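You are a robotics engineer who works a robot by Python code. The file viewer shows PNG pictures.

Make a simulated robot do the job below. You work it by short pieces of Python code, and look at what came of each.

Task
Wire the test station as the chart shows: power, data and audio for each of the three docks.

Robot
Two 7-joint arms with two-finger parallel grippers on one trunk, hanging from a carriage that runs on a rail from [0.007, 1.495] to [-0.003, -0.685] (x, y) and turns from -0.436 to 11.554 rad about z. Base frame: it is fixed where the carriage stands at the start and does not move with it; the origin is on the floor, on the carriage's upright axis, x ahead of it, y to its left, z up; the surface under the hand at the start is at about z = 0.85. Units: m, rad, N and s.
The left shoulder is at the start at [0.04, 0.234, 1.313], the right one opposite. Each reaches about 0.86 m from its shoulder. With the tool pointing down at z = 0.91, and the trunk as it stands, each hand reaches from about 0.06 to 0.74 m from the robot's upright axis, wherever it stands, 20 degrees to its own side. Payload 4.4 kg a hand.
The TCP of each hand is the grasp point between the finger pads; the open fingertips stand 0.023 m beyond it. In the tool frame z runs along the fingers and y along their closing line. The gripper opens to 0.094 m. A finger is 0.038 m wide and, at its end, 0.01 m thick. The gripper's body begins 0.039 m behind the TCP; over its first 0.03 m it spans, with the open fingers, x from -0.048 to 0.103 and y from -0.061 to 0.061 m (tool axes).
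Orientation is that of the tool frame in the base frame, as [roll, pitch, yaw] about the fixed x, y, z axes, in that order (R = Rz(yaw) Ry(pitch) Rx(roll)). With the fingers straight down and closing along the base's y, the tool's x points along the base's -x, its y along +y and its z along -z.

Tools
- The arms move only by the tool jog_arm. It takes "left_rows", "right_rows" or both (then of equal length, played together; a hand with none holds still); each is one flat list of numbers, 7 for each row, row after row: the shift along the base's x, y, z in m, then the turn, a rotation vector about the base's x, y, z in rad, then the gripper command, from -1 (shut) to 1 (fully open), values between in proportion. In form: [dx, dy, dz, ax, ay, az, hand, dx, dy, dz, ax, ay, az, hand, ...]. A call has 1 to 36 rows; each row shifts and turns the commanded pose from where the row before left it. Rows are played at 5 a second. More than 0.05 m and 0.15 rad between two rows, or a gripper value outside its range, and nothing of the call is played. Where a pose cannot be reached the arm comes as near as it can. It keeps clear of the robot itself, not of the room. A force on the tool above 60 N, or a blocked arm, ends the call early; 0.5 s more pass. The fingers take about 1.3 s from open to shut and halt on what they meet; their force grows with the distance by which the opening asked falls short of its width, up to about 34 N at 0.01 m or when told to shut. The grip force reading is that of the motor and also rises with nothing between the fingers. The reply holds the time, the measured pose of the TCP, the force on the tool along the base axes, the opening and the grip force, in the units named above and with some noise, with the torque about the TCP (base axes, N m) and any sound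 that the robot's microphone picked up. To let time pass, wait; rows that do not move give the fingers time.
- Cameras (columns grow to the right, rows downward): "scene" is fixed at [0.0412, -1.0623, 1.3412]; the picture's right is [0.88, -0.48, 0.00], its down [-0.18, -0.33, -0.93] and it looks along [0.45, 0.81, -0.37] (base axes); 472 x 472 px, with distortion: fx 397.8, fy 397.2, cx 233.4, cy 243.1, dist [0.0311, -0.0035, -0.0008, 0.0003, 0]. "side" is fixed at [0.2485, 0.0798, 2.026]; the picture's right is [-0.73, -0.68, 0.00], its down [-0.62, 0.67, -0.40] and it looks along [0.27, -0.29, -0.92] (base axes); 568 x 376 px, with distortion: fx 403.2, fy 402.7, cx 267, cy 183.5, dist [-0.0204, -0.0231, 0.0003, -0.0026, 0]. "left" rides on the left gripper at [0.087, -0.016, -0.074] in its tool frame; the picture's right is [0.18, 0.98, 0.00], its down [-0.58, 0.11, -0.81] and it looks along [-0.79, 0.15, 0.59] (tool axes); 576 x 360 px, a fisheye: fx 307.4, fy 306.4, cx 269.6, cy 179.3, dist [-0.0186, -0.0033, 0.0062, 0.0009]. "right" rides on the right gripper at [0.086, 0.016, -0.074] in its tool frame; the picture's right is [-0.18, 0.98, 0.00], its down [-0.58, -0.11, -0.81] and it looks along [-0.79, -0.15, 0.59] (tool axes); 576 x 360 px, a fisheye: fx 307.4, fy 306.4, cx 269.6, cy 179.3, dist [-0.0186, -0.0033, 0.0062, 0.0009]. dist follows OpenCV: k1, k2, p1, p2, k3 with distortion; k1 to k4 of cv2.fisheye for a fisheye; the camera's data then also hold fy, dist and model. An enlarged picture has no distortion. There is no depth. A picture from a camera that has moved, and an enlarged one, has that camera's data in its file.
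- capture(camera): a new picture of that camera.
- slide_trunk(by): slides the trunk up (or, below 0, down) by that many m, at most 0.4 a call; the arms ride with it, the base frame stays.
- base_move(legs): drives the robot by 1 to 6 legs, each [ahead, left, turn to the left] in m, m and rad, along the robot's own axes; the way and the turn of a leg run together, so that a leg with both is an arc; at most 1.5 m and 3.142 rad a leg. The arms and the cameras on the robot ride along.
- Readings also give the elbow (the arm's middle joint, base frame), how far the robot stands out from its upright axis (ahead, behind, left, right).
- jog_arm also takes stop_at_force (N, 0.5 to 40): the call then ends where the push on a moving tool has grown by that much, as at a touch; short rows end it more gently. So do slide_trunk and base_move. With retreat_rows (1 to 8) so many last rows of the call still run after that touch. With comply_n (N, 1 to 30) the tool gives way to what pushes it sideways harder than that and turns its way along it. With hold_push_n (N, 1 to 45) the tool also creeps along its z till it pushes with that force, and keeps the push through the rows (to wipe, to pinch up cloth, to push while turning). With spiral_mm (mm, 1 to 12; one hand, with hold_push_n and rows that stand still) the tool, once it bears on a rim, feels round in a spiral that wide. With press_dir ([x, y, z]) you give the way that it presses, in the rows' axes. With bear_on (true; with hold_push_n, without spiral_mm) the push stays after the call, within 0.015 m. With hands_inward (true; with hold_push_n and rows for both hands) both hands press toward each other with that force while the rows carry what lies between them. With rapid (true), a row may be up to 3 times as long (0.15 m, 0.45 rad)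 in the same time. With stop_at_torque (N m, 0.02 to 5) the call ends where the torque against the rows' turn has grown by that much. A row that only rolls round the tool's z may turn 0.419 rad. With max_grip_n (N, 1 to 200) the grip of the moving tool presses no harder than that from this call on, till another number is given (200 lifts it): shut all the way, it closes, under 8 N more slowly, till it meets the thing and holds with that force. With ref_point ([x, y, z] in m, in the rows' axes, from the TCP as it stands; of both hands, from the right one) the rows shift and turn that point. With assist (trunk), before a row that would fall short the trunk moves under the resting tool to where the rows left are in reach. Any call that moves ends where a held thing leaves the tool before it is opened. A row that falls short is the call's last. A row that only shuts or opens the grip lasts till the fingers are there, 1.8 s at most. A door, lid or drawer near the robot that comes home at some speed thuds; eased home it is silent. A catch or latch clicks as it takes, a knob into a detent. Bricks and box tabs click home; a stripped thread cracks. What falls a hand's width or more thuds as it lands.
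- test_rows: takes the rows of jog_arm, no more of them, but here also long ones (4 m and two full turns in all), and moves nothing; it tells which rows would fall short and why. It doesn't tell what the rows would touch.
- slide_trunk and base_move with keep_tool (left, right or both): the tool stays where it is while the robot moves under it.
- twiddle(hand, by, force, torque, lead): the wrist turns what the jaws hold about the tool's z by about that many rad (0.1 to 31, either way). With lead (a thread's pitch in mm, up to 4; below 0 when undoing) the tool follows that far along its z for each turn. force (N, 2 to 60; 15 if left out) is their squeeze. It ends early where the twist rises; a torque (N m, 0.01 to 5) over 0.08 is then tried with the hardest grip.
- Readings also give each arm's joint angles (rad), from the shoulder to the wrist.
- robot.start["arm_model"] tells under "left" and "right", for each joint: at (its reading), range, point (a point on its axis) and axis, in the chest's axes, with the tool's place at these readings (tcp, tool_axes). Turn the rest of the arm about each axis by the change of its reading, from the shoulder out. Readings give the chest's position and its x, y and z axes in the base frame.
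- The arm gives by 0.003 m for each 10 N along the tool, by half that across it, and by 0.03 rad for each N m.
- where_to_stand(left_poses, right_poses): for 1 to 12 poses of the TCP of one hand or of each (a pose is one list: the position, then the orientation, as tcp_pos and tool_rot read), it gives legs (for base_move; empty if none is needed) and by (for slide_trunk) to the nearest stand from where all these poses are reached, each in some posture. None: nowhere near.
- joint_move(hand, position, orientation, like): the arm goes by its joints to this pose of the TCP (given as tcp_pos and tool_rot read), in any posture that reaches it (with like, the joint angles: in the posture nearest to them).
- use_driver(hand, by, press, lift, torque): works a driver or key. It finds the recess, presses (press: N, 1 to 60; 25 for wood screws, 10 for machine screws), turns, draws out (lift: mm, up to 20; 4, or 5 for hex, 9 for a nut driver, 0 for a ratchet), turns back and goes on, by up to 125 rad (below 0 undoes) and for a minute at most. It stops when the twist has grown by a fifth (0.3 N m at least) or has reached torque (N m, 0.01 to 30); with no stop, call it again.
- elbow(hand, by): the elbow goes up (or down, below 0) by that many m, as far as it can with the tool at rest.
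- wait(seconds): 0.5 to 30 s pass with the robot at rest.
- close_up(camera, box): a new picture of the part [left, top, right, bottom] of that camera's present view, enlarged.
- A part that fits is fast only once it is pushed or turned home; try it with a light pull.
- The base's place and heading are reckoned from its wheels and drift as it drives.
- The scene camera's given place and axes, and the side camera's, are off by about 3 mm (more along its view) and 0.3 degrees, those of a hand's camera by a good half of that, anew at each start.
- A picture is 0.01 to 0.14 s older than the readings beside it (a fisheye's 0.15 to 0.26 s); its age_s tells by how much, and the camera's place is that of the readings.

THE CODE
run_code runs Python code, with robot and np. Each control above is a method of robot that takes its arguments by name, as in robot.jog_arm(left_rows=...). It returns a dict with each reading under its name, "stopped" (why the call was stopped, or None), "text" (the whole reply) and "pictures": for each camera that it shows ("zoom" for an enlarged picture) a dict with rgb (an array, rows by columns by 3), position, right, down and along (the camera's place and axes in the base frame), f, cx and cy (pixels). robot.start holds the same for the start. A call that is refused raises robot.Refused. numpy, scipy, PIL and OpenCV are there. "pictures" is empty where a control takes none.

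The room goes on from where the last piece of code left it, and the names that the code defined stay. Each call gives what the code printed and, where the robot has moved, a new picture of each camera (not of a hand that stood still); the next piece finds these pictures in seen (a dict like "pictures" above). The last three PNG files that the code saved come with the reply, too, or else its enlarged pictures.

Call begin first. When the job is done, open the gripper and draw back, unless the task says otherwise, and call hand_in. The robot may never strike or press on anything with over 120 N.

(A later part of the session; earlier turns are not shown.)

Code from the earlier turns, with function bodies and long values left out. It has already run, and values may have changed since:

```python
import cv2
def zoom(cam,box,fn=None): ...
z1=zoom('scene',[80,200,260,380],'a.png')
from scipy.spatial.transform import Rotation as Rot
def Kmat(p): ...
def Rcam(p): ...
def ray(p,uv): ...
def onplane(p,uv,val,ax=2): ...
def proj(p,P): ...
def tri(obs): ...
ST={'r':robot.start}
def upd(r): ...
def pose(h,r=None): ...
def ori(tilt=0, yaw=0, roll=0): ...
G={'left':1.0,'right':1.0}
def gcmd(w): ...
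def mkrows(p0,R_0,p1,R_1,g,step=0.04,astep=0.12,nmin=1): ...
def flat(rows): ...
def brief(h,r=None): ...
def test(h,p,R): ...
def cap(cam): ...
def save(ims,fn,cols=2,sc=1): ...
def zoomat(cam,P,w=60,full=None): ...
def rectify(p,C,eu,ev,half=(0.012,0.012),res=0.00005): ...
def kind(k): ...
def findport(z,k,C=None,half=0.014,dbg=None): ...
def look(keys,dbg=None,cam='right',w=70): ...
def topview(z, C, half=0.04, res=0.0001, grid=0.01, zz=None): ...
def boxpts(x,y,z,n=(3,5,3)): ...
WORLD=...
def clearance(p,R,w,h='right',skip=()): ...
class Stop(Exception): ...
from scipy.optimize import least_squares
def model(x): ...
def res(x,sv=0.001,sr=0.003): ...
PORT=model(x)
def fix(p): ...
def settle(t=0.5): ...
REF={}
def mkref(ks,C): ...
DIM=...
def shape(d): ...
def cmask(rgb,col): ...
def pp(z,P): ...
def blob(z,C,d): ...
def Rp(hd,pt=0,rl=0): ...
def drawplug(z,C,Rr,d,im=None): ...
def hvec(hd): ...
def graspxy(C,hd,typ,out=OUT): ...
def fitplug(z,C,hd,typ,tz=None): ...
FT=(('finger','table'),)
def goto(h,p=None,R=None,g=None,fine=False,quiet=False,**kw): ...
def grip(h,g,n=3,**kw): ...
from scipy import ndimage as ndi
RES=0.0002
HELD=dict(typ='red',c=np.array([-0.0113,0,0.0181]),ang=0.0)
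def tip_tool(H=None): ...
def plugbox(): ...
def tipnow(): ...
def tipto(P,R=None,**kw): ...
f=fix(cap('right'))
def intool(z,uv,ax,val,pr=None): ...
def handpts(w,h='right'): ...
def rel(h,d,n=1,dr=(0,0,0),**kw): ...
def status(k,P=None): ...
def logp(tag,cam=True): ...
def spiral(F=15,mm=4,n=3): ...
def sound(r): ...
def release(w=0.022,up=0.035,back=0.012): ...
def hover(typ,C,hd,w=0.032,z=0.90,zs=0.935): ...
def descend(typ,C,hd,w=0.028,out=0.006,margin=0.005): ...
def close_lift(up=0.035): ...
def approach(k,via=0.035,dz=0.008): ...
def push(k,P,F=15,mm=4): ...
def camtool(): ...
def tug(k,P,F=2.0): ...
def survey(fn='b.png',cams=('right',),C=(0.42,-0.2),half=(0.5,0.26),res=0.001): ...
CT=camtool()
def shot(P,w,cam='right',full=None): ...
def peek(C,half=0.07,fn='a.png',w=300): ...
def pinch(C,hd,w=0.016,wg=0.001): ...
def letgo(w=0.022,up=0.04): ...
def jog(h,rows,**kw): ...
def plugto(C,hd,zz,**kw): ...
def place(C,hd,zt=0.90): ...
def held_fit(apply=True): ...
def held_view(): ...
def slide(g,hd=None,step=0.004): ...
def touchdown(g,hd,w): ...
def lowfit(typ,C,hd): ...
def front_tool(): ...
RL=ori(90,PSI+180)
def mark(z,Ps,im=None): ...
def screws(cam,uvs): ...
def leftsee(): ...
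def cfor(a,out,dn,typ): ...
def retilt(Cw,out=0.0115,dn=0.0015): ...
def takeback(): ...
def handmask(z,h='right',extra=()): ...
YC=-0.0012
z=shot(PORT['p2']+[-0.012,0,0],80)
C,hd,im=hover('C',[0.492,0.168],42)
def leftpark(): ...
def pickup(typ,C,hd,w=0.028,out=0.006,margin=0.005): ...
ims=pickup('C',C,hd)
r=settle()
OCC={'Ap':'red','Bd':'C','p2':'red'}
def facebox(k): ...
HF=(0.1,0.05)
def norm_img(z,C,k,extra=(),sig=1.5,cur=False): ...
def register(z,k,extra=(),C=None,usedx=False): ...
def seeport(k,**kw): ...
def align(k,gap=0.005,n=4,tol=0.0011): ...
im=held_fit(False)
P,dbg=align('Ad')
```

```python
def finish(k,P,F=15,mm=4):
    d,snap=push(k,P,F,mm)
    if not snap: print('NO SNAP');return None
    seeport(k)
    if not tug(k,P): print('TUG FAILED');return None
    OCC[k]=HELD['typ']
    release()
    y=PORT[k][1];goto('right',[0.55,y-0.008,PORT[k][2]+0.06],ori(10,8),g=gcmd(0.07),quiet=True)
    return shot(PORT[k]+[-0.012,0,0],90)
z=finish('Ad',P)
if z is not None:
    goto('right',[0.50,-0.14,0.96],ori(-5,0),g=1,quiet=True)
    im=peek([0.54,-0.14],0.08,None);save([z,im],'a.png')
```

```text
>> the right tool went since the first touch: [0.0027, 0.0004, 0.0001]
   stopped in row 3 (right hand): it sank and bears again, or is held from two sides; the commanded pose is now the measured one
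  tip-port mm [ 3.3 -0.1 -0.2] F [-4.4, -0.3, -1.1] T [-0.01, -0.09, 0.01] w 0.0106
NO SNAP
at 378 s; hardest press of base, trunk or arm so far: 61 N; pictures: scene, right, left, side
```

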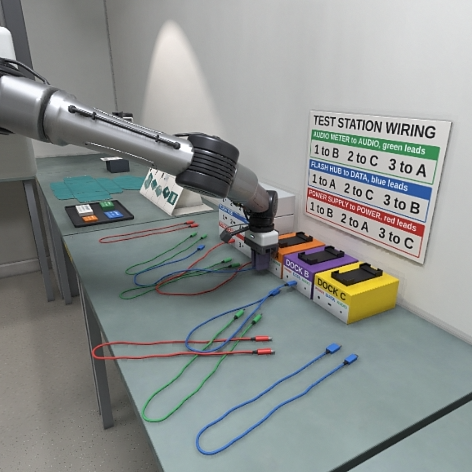

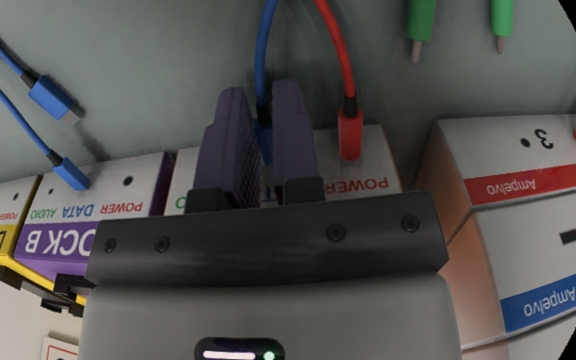

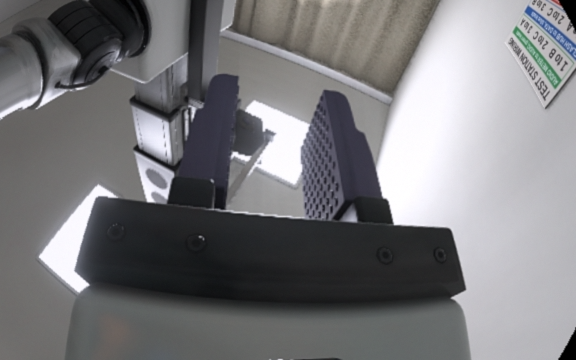

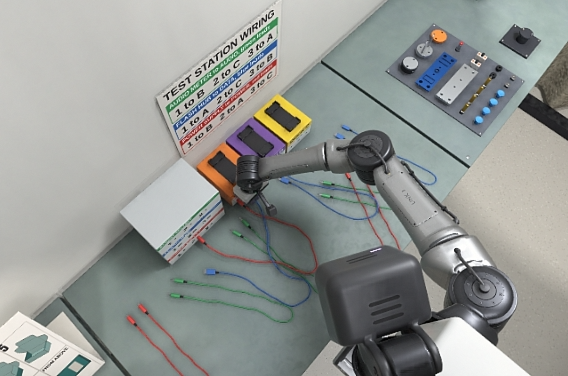

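```python
def shove(k,P,F=22,n=12):
    r=upd(robot.jog_arm(right_rows=flat([[0]*6+[G['right']]]*n),hold_push_n=F,press_dir=[1,0,0]));sound(r)
    print('  shove',r['stopped'],r.get('right_mean force'),r['right_wrist_torque'],((tipnow()-P)*1000).round(1))
    return status(k,P),('snap' in r['text'])
print(shove('Ad',P,22))
save([held_view()],'a.png')
```

```text
shove None [-20.27, -0.91, 6.77] [0.03, -0.53, 0.13] [ 3.8 -0.1 -0.3]
  tip-port mm [ 3.8 -0.1 -0.3] F [-21.4, -0.8, 7.5] T [0.01, -0.6, 0.1] w 0.0106
(np.float64(0.0038191780143865817), False)
  held dz -0.2 mm
at 381 s; hardest press of base, trunk or arm so far: 61 N; pictures: scene, left, side, a.png
```

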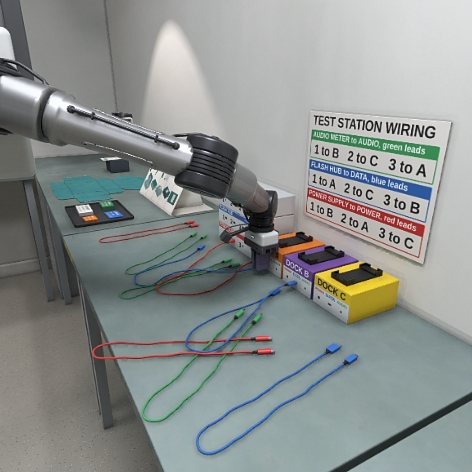

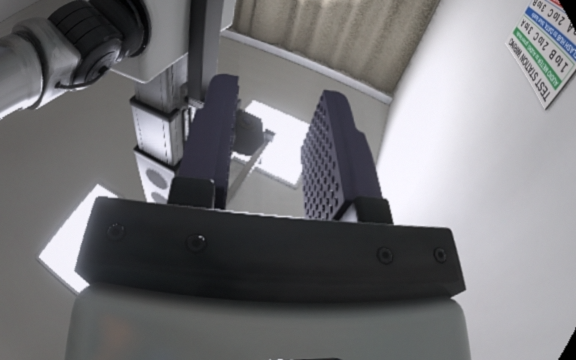

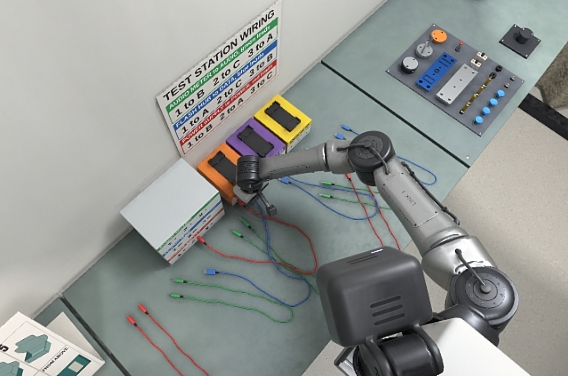

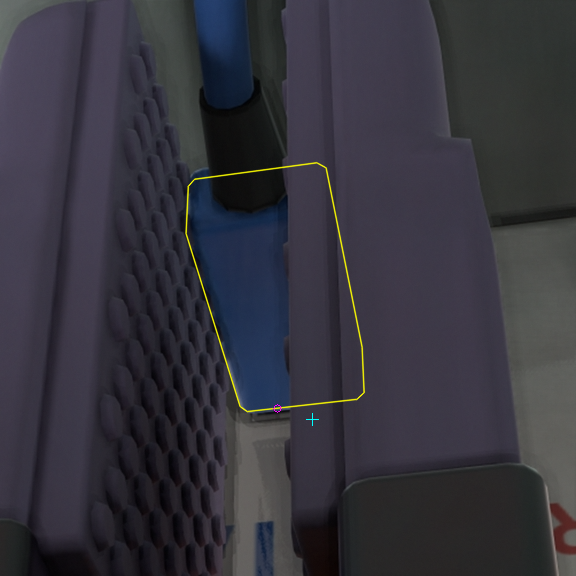

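```python
rel('right',[-0.002,0,0.0005],2);r=settle();print(r['right_mean force'],r['right_wrist_torque'],pose('right')[0])
zs_=shot([0.625,-0.229,0.93],50,'scene');zt=shot([0.635,-0.229,0.935],50,'side')
save([zs_,zt],'a.png',2,1.5)
```

```text
[-13.48, -2.22, 1.56] [0.06, -0.37, -0.02] [ 0.5917 -0.2283  0.89  ]
at 382 s; hardest press of base, trunk or arm so far: 61 N; pictures: scene, left, side, a.png
```

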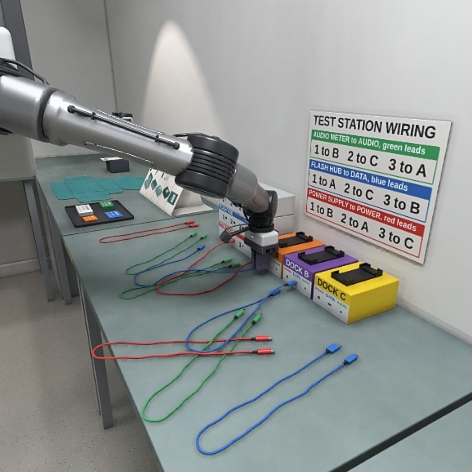

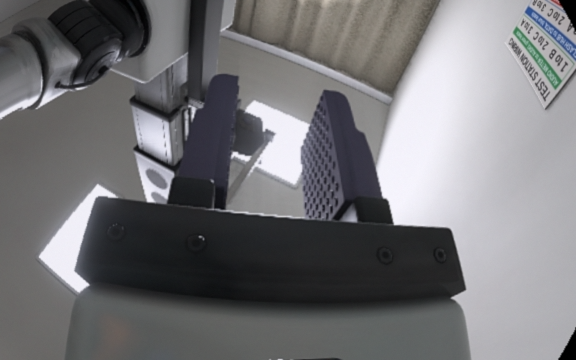

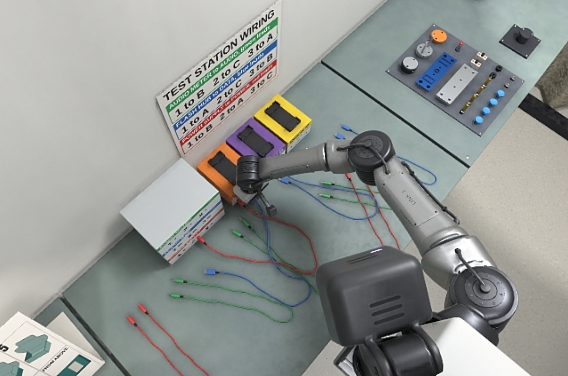

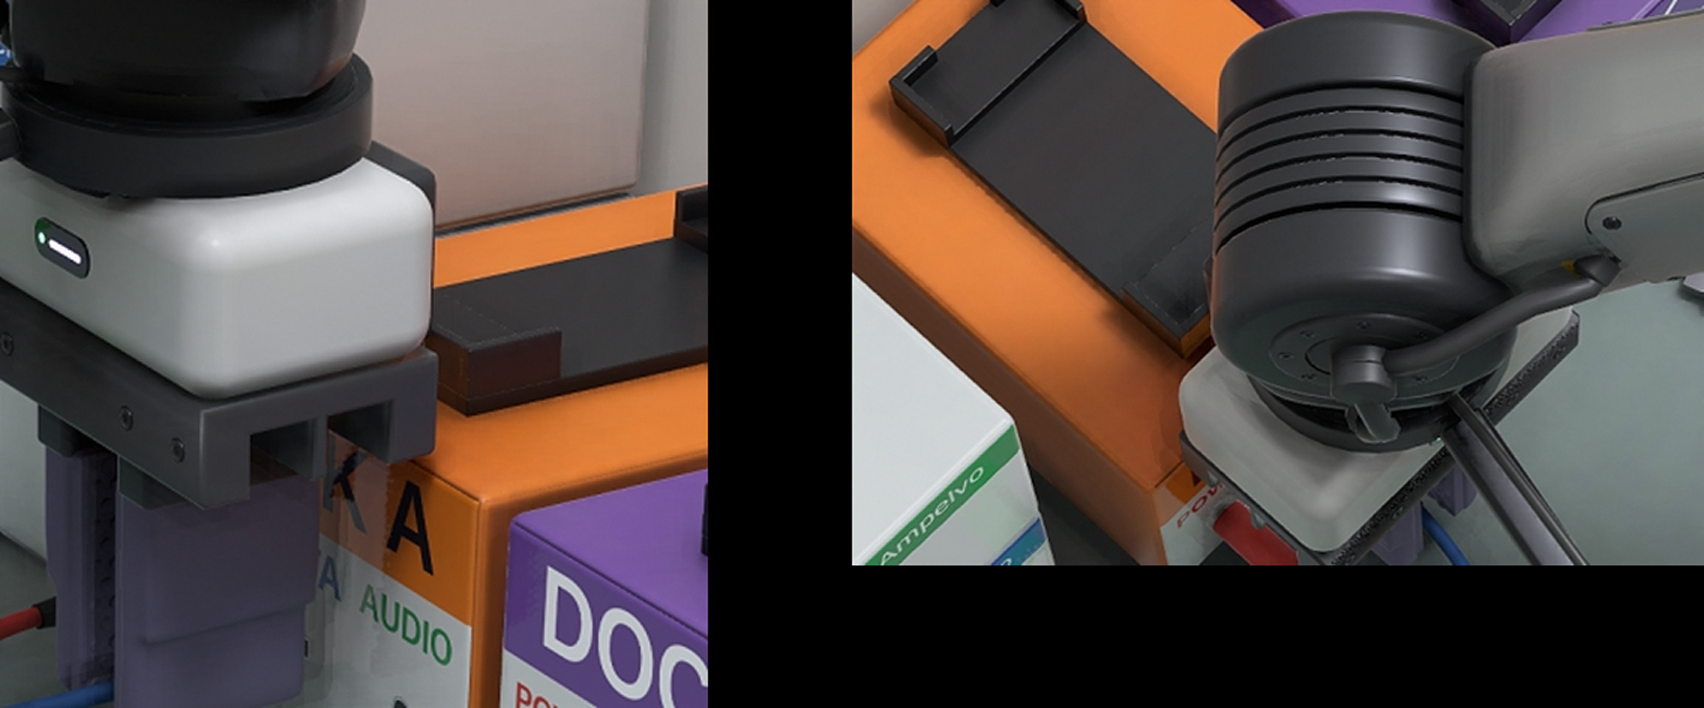

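```python
for i in range(5):
    r=rel('right',[-0.002,0,0],2);sound(r);r=settle();print(r['right_mean force'],r['right_wrist_torque'],pose('right')[0])
p,R=pose('right');goto('right',p+[-0.015,0,0.008],margin=0.001,skip=FT)
WORLD['cradle']=([0.639,-0.51,0],[0.78,-0.20,0.940])
place([0.535,-0.265],-25)
C,hd,im=hover('C',[0.535,-0.265],-25)
save([im,peek([0.53,-0.26],0.06,None)],'a.png')
```

```text
[-8.6, -2.1, -0.38] [0.02, -0.26, -0.02] [ 0.5917 -0.2283  0.89  ]
[-5.15, -1.32, -1.81] [0.01, -0.28, -0.02] [ 0.5917 -0.2283  0.8901]
[-0.44, -1.94, -5.24] [-0.13, -0.28, 0.04] [ 0.5917 -0.2283  0.8901]
[5.49, -1.15, -8.41] [-0.1, -0.02, 0.03] [ 0.5915 -0.2282  0.8903]
[9.16, -0.71, -7.37] [0.0, 0.11, -0.08] [ 0.5912 -0.2281  0.8903]
right t=388.9 [ 0.5722 -0.2293  0.8995] tilt/roll/yaw [ 0.3 -0.2 -0.4] F [-0.3, 0.2, 0.3] w 0.0106 g 33.7 
plug [ 0.5337 -0.2642  0.854 ] -60.4 rms 0.2
at 397 s; hardest press of base, trunk or arm so far: 61 N; pictures: scene, right, left, side, a.png
```

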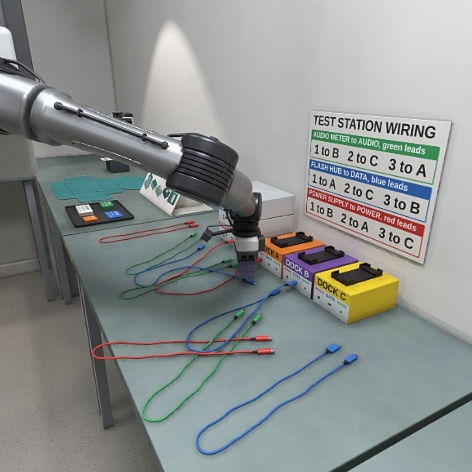

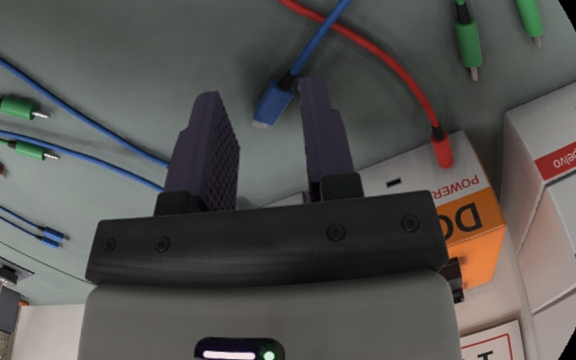

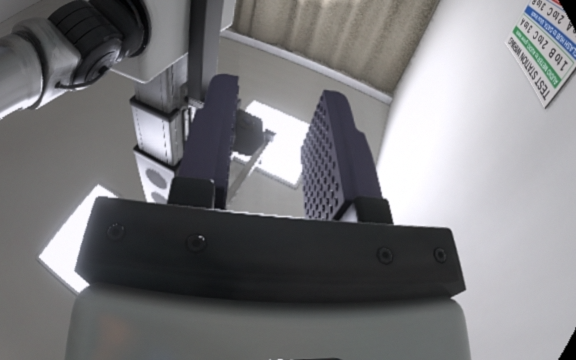

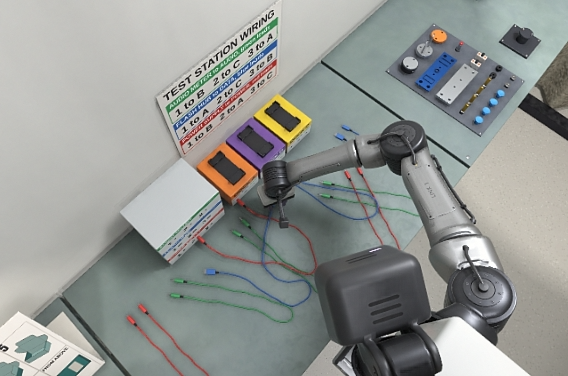

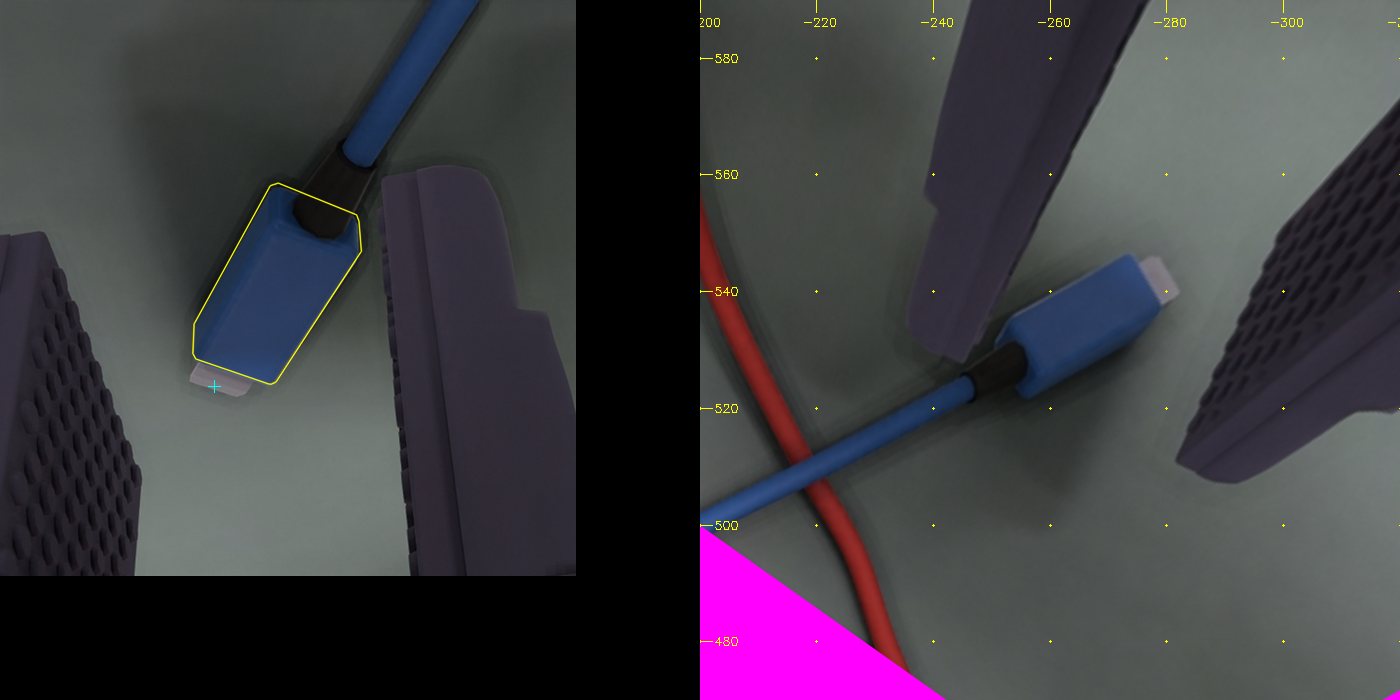

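```python
CTLOG=[]
def shot(P,w,cam='right',full=None):
    z=zoomat(cam,P,w,full)
    t={h:pose(h) for h in('left','right')}
    if cam=='right':
        CTLOG.append(t['right'][1].inv().apply(z['position']-t['right'][0]))
        R=Rot.from_matrix(Rcam(z)@CT[1].T);t['right']=(z['position']-R.apply(CT[0]),R);z=fix(z)
    z['tcp']=t; z['w']={h:ST['r'][h+'_width'] for h in('left','right')}
    return z
HEARD=[]
def upd(r):
    ST['r']=r
    for l in r.get('text','').split('\n'):
        if l.startswith('heard'): HEARD.append((r['time_s'],l));print('   !!',r['time_s'],l)
    return r
def sound(r):
    for l in r['text'].split('\n'):
        if 'first touch' in l: print('   >>',l)
def descend(typ,C,hd,w=0.028,out=0.006,margin=0.005):
    for i in range(3):
        g=graspxy(C,hd,typ,out)
        goto('right',[g[0],g[1],0.879],ori(0,hd),g=gcmd(w),quiet=True,skip=FT,step=0.012,margin=margin)
        z=shot(C,110);C,hd,rms,im=fitplug(z,C,hd,typ);p,R=z['tcp']['right'];c=R.inv().apply(C-p)
        o=-c[0]+DIM[typ]['L']/2-0.019
        print('  low: tool',(c*1000).round(1),'out %.1f'%(o*1000),'hd %.1f'%hd,'rms %.2f'%rms)
        if abs(o-out)<0.002 and abs(c[1])<0.003: break
    r=upd(robot.jog_arm(right_rows=flat([[0]*6+[G['right']]]*10),hold_push_n=3));settle();brief('right')
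    return C,hd,im
def finish(k,P,F=15,mm=4):
    d,snap=push(k,P,F,mm)
    if not snap and d<0.002: print('NOT IN');return None
    seeport(k)
    if not tug(k,P,2.5 if snap else 4): print('TUG FAILED');return None
    OCC[k]=HELD['typ']
    release()
    y=PORT[k][1];goto('right',[0.55,y-0.008,PORT[k][2]+0.06],ori(10,8),g=gcmd(0.07),quiet=True)
    return shot(PORT[k]+[-0.012,0,0],90)
C,hd,im=hover('C',C,hd)
ims=pickup('C',C,hd,w=0.026,out=0.009)
P,dbg=approach('Ad',via=0.03,dz=0.02)
save(ims,'a.png');save([dbg],'b.png')
print((np.array(CTLOG)*1000).round(1))
```

```text
plug [ 0.5333 -0.2652  0.854 ] -59.9 rms 0.35
  low: tool [-14.2  -0.   26.6] out 7.4 hd -60.4 rms 0.42
right t=403.7 [ 0.5265 -0.2508  0.8734] tilt/roll/yaw [ -0.2  -0.1 -59.7] F [-1.4, 0.5, 3.2] w 0.0255 g 0.1 
  down: tool [-13.4  -0.4  19.4] out 6.7 hd -60.5 rms 0.74
right t=407.2 [ 0.5234 -0.2525  0.9067] tilt/roll/yaw [ -0.2  -0.2 -59.6] F [0.0, 0.5, -0.3] w 0.0108 g 34.3 
  held dz -0.1 mm
  port Ad shift [0.  0.9 1. ] port-tip mm [ 7.2  0.5 -1.7] {'ny': 5143, 'nz': 3057, 'cy': 0.92, 'cz': 0.88} 
  port Ad shift [ 0.1  1.3 -0.5] port-tip mm [ 5.6  1.4 -0.3] {'ny': 4461, 'nz': 3065, 'cy': 0.89, 'cz': 0.87} 
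  port Ad shift [ 0.1  0.9 -0.2] port-tip mm [4.2 0.  1.2] {'ny': 4870, 'nz': 2959, 'cy': 0.85, 'cz': 0.82} 
  port Ad shift [-0.   0.7 -0.1] port-tip mm [ 6.6  0.8 -0.6] {'ny': 4908, 'nz': 2950, 'cy': 0.93, 'cz': 0.9} 
[[ 85.9  15.5 -73.3]
 [ 87.4  14.1 -73.7]
 [ 86.8  15.1 -73. ]
 [ 86.2  16.  -74.4]
 [ 86.5  15.9 -74.3]
 [ 87.3  16.8 -72.9]
 [ 86.   16.2 -73.1]
 [ 87.5  16.  -74.6]]
at 416 s; hardest press of base, trunk or arm so far: 61 N; pictures: scene, right, side, a.png, b.png
```

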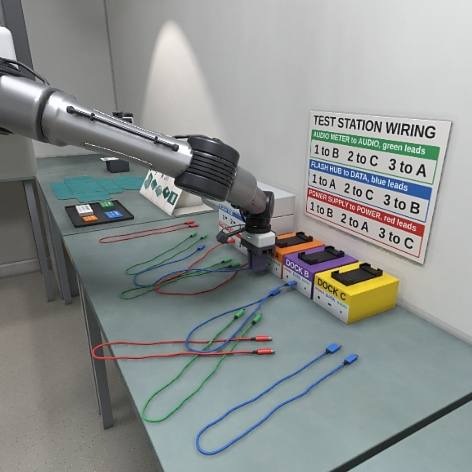

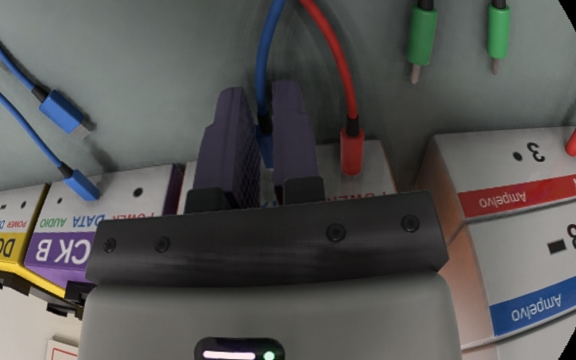

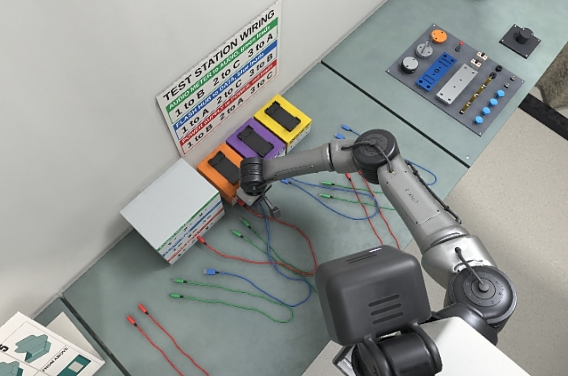

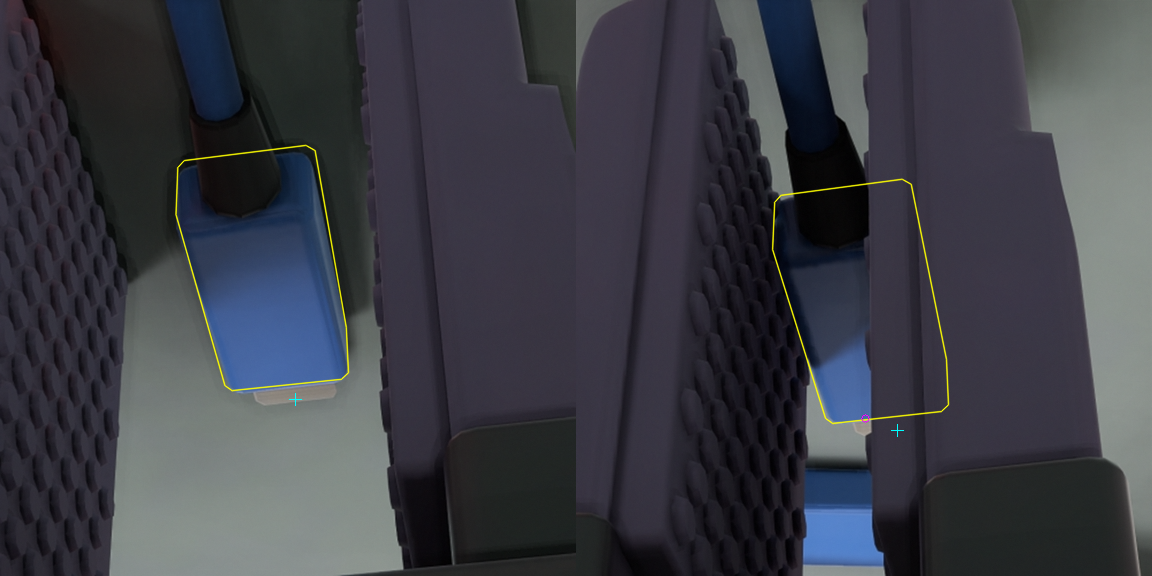

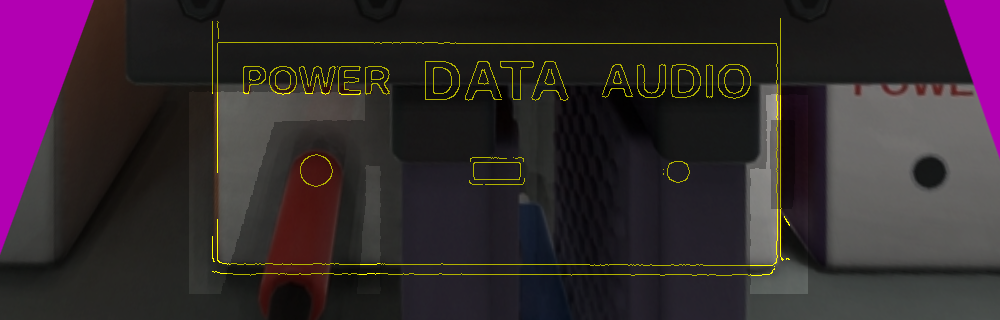

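```python
z=finish('Ad',P)
if z is not None:
    goto('right',[0.50,-0.14,0.96],ori(-5,0),g=1,quiet=True)
    im=peek([0.54,-0.14],0.08,None);save([z,im],'a.png')
```

```text
!! 424.7 heard: snap
   >> the right tool went since the first touch: [0.0047, -0.0008, 0.0004]
   stopped in row 3 (right hand): it sank and bears again, or is held from two sides; the commanded pose is now the measured one
  tip-port mm [3.4 0.1 1.1] F [-4.2, 0.1, -0.4] T [-0.02, -0.13, -0.04] w 0.0108
  port Ad shift [ 0.1  0.3 -0.5] port-tip mm [-3.6  0.1 -1.1] {'ny': 8814, 'nz': 6707, 'cy': 0.94, 'cz': 0.92} 
  tug: F [ 5.48 -0.15 -8.12] moved 0.0 mm
at 441 s; hardest press of base, trunk or arm so far: 61 N; pictures: scene, right, side, a.png
```

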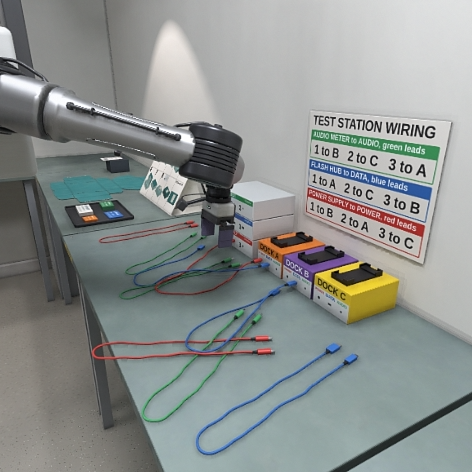

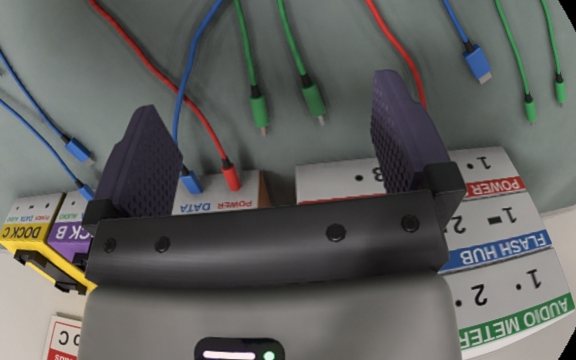

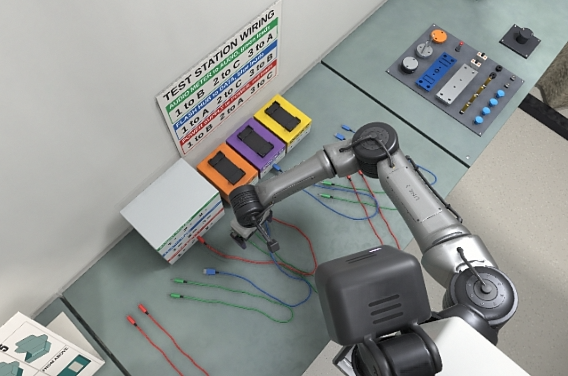

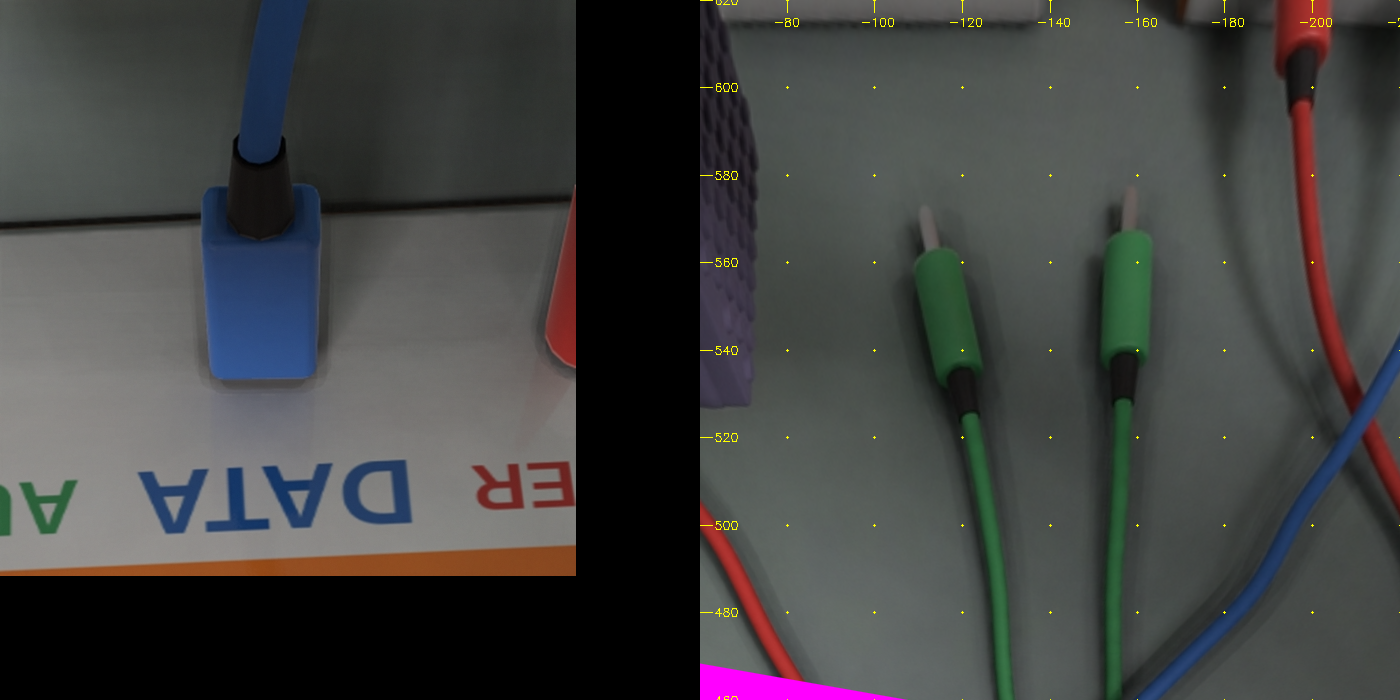

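```python
DIM['green'].update(L=0.025,W=0.0103,H=0.0103,pin=0.0105)
def finish(k,P,F=15,mm=4):
    d,snap=push(k,P,F,mm)
    if not snap and d<0.002: print('NOT IN');return None
    seeport(k)
    if not snap and not tug(k,P,3.5): print('TUG FAILED');return None
    OCC[k]=HELD['typ']
    release()
    y=PORT[k][1];goto('right',[0.55,y-0.008,PORT[k][2]+0.06],ori(10,8),g=gcmd(0.07),quiet=True)
    return shot(PORT[k]+[-0.012,0,0],90)
C,hd,im=hover('green',[0.547,-0.117],12)
ims=pickup('green',C,hd,out=0.008)
tipto([0.55,-0.26,0.93],ori(0,-5),step=0.025,quiet=True)
P,dbg=approach('Aa',via=0.025,dz=0.02)
save(ims,'a.png');save([dbg],'b.png')
```

```text
plug [ 0.5466 -0.1163  0.8557] 12.4 rms 0.16
  low: tool [-15.7  -0.7  24. ] out 9.2 hd 12.1 rms 0.11
right t=448.3 [ 0.5324 -0.1196  0.8725] tilt/roll/yaw [ 0.1  0.  12.6] F [-0.9, 0.6, 2.8] w 0.0286 g 0.1 
  down: tool [-13.7  -0.3  17.8] out 7.2 hd 12.0 rms 0.08
right t=452.1 [ 0.5279 -0.1208  0.9064] tilt/roll/yaw [ 0.1  0.  12.5] F [-0.3, -0.2, 0.1] w 0.0093 g 34.1 
  held dz 0.9 mm
  port Aa shift [ 0.  -1.2  0.2] port-tip mm [ 7.2 -2.2  0.5] {'ny': 673, 'nz': 2376, 'cy': 0.83, 'cz': 0.83} 
  port Aa shift [ 0.  -2.   1.7] port-tip mm [ 4.8 -0.5 -0.4] {'ny': 881, 'nz': 2659, 'cy': 0.83, 'cz': 0.83}
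at 459 s; hardest press of base, trunk or arm so far: 61 N; pictures: scene, right, side, a.png, b.png
```

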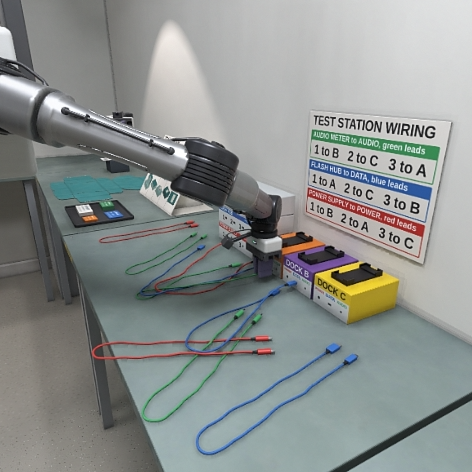

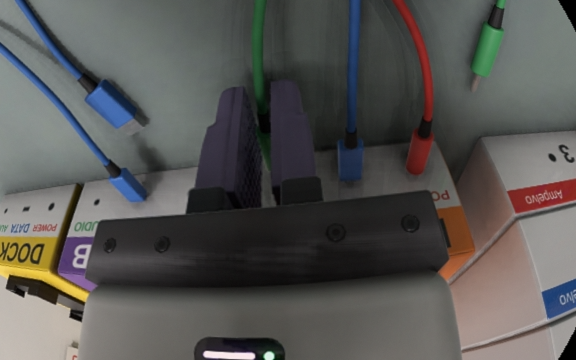

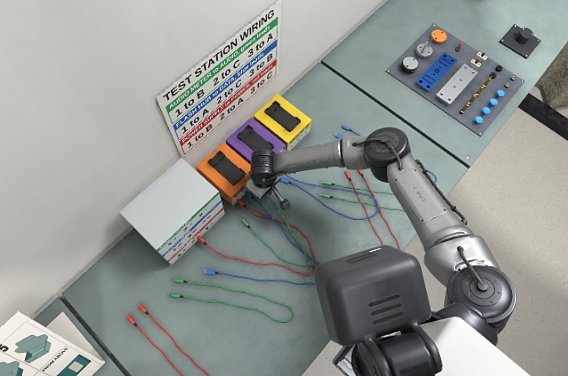

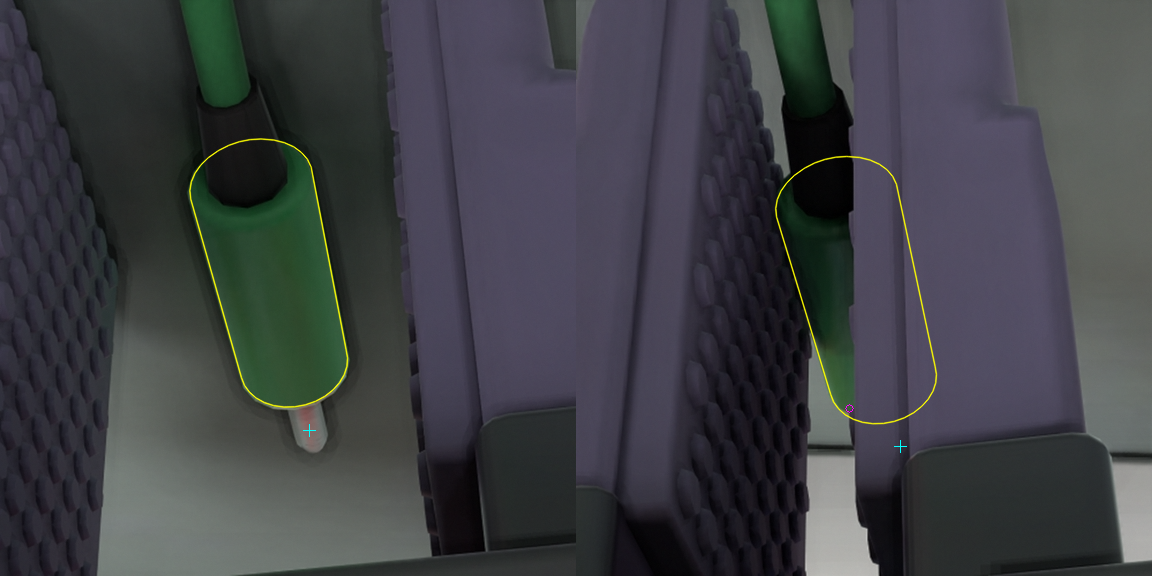

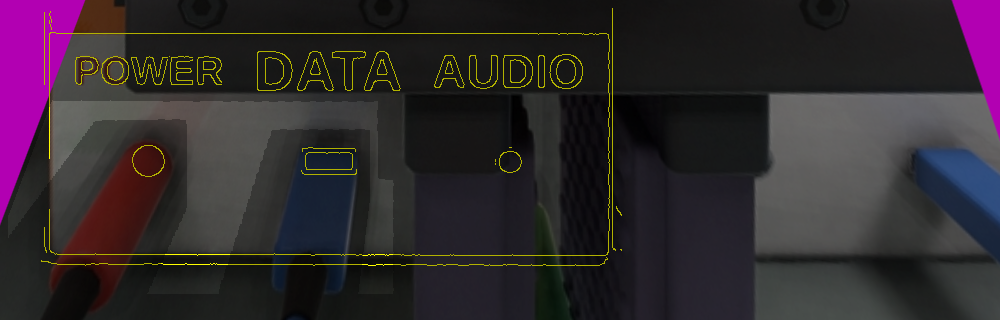

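```python
DIM['green']['pin']=0.012
z=finish('Aa',P)
if z is not None:
    goto('right',[0.42,-0.28,1.12],ori(-25,0),g=1,quiet=True);save([z],'a.png');survey(cams=('scene',),half=(0.5,0.3),C=(0.38,-0.2))
```

```text
>> the right tool went since the first touch: [0.0064, 0.0001, 0.0006]
   stopped in row 3 (right hand): it sank and bears again, or is held from two sides; the commanded pose is now the measured one
  tip-port mm [ 8.8 -0.3  0.1] F [-2.8, 0.0, -1.6] T [-0.05, 0.05, -0.03] w 0.0093
  port Aa shift [ 0.  -0.6 -1.3] port-tip mm [-8.2 -0.4 -1.1] {'ny': 4849, 'nz': 6597, 'cy': 0.98, 'cz': 0.89} 
  tug: F [ 4.69  0.09 -4.27] moved -0.0 mm
at 477 s; hardest press of base, trunk or arm so far: 61 N; pictures: scene, right, side, a.png, b.png
```

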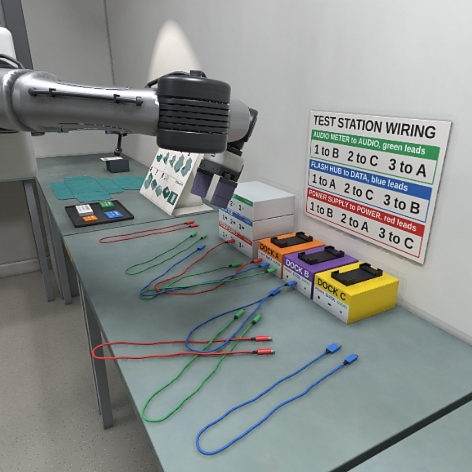

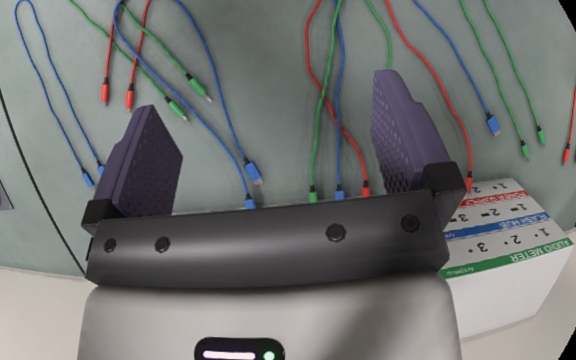

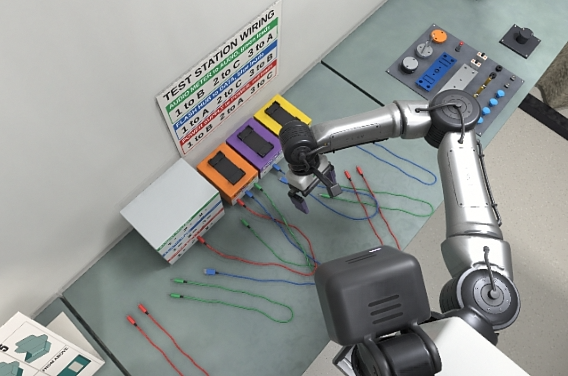

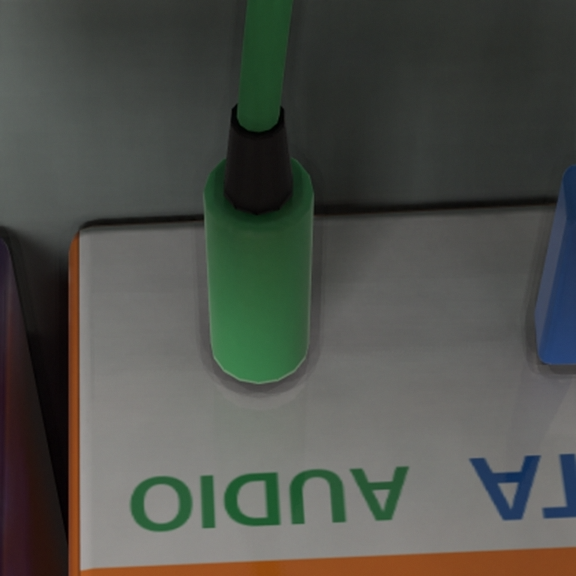

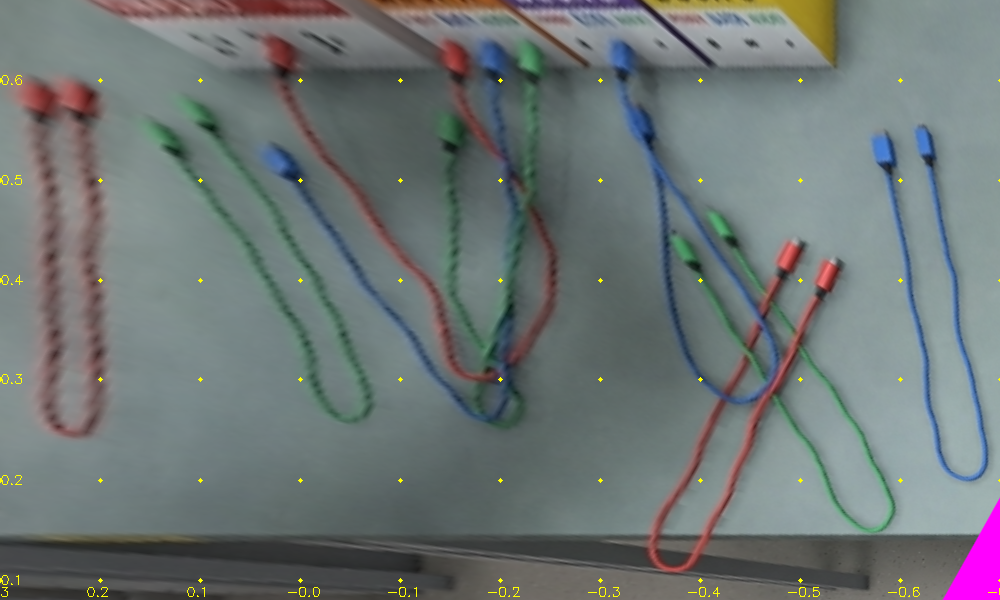

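```python
goto('right',[0.54,-0.33,0.96],ori(-12,55),quiet=False)
f=cap('right')
z1=shot(PORT['Ad']+[-0.01,0,0],110,full=f)
zs_=shot(PORT['Ad']+[-0.01,0.0,0.0],60,'scene')
save([z1,zs_],'a.png',2,1.4)
```

```text
Traceback (most recent call last):
  File "code57", line 2, in <module>
    goto('right',[0.54,-0.33,0.96],ori(-12,55),quiet=False)
    ~~~~^^^^^^^^^^^^^^^^^^^^^^^^^^^^^^^^^^^^^^^^^^^^^^^^^^^
  File "code18", line 4, in goto
    r=_goto(h,p,R,g,quiet=True,**kw)
  File "code12", line 34, in goto
    r=jog(h,mkrows(p0,R_0,p,R,G[h],step,astep),**kw)
  File "code35", line 7, in jog
    if 'every row is in reach' not in t: raise Stop('reach: '+t)
                                         ^^^^^^^^^^^^^^^^^^^^^^^
Stop: reach: right hand would fall short: row 7, 8, 9 (row 7: joint 7 at its end (1 is at the shoulder); short by 0.015 m and 0.07 rad; another posture of the arm reaches the last pose; with assist the robot looks for a place from which the rows are in reach)
at 477 s; hardest press of base, trunk or arm so far: 61 N; pictures: scene, side
```

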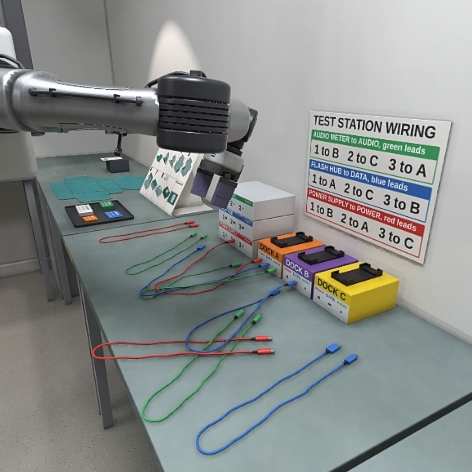

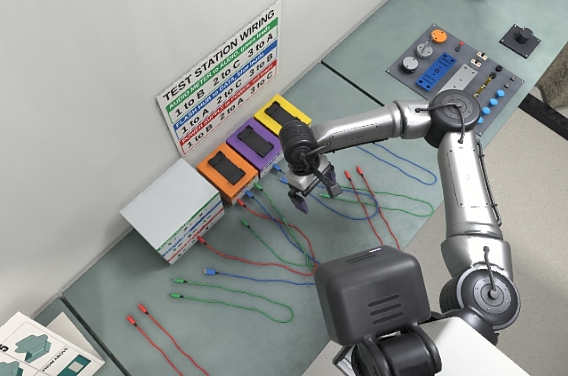

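```python
goto('right',[0.52,-0.30,1.08],ori(-25,-50),quiet=True)
goto('right',[0.596,-0.265,1.01],ori(-32,-90))
f=cap('right')
z1=shot(PORT['Ad']+[-0.01,0,0],130,full=f)
z2=shot(PORT['Bd']+[-0.01,0,0],80,full=f)
save([z1,z2],'a.png',2,1.4)
```

```text
right t=481.2 [ 0.5966 -0.2653  1.0089] tilt/roll/yaw [-32.    0.2 -90. ] F [-0.5, 0.3, 0.3] w 0.0934 g 0.0
at 481 s; hardest press of base, trunk or arm so far: 61 N; pictures: scene, right, side, a.png
```

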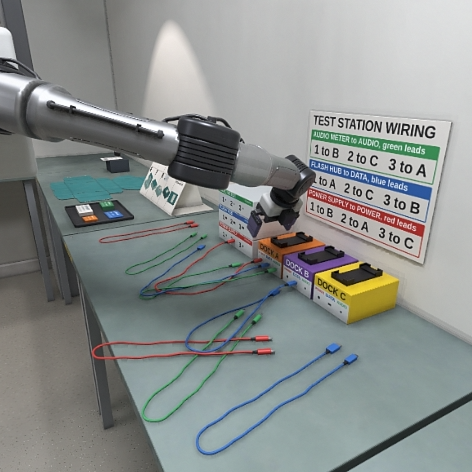

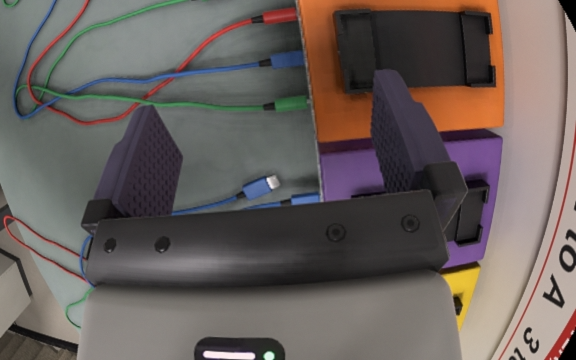

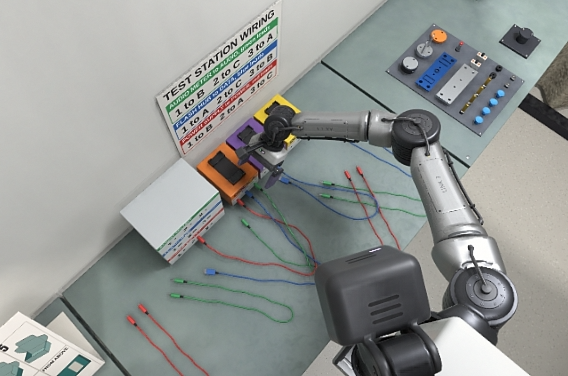

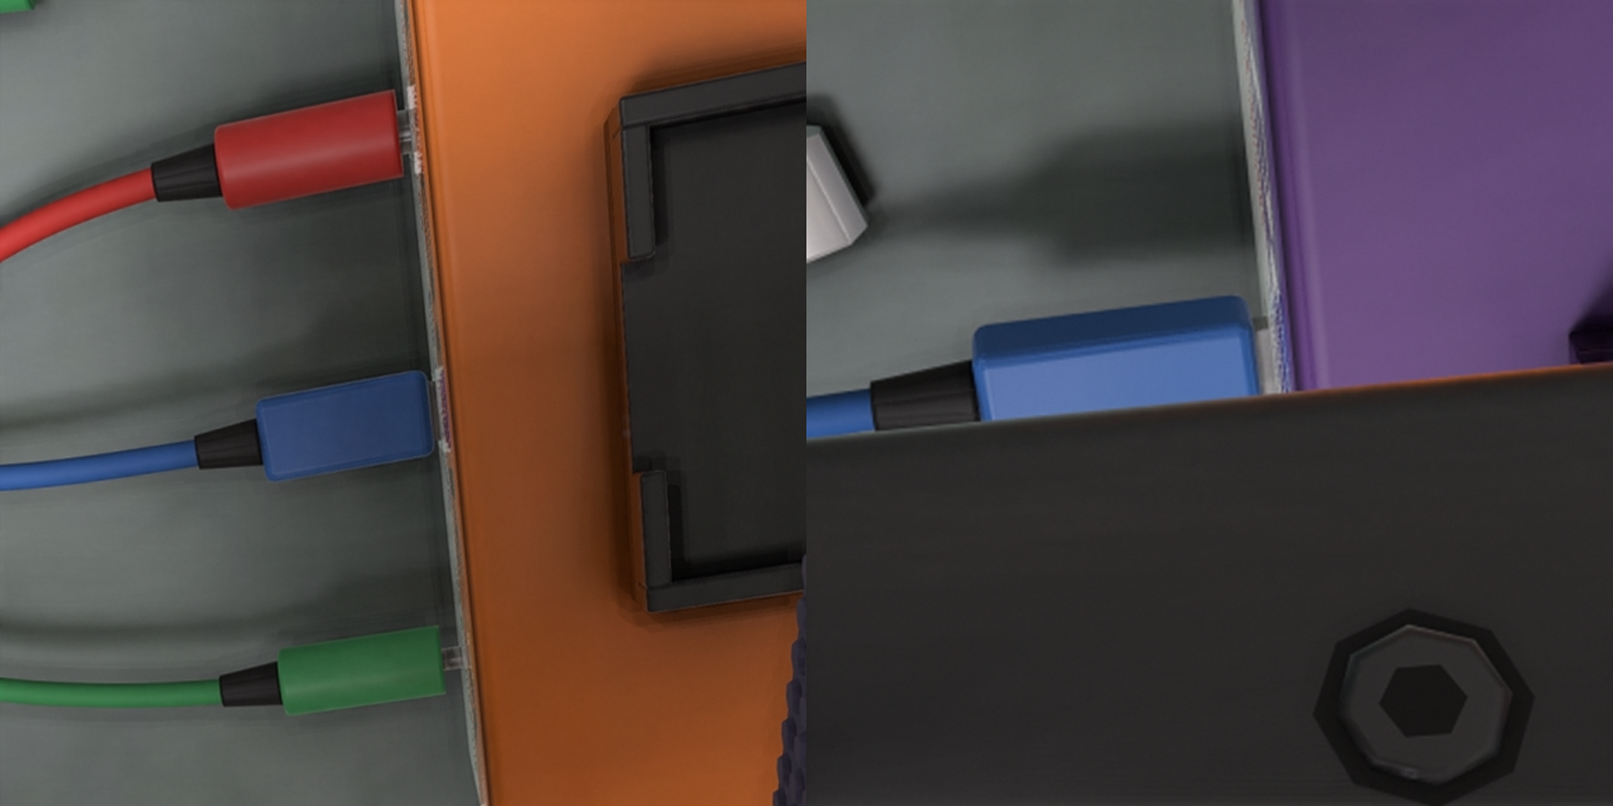

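```python
goto('right',[0.53,-0.33,1.02],ori(-15,-40),quiet=True)
goto('right',[0.52,-0.345,0.95],ori(0,0),quiet=True)
goto('right',[0.53,-0.34,0.925],ori(0,10),g=gcmd(0.07))
z=shot([0.56,-0.343,0.855],130);C,hd,rms,im=fitplug(z,[0.56,-0.343],15,'A');print(C,hd,rms)
save([im,peek([0.54,-0.345],0.06,None)],'a.png')
```

```text
right t=487.5 [ 0.5313 -0.3384  0.9242] tilt/roll/yaw [ 0.1 -0.3 10. ] F [-0.7, 0.4, -0.1] w 0.0697 g 0.0 
[ 0.5574 -0.3446  0.8545] 17.575049928517846 0.16724257582470686
at 488 s; hardest press of base, trunk or arm so far: 61 N; pictures: scene, right, side, a.png
```

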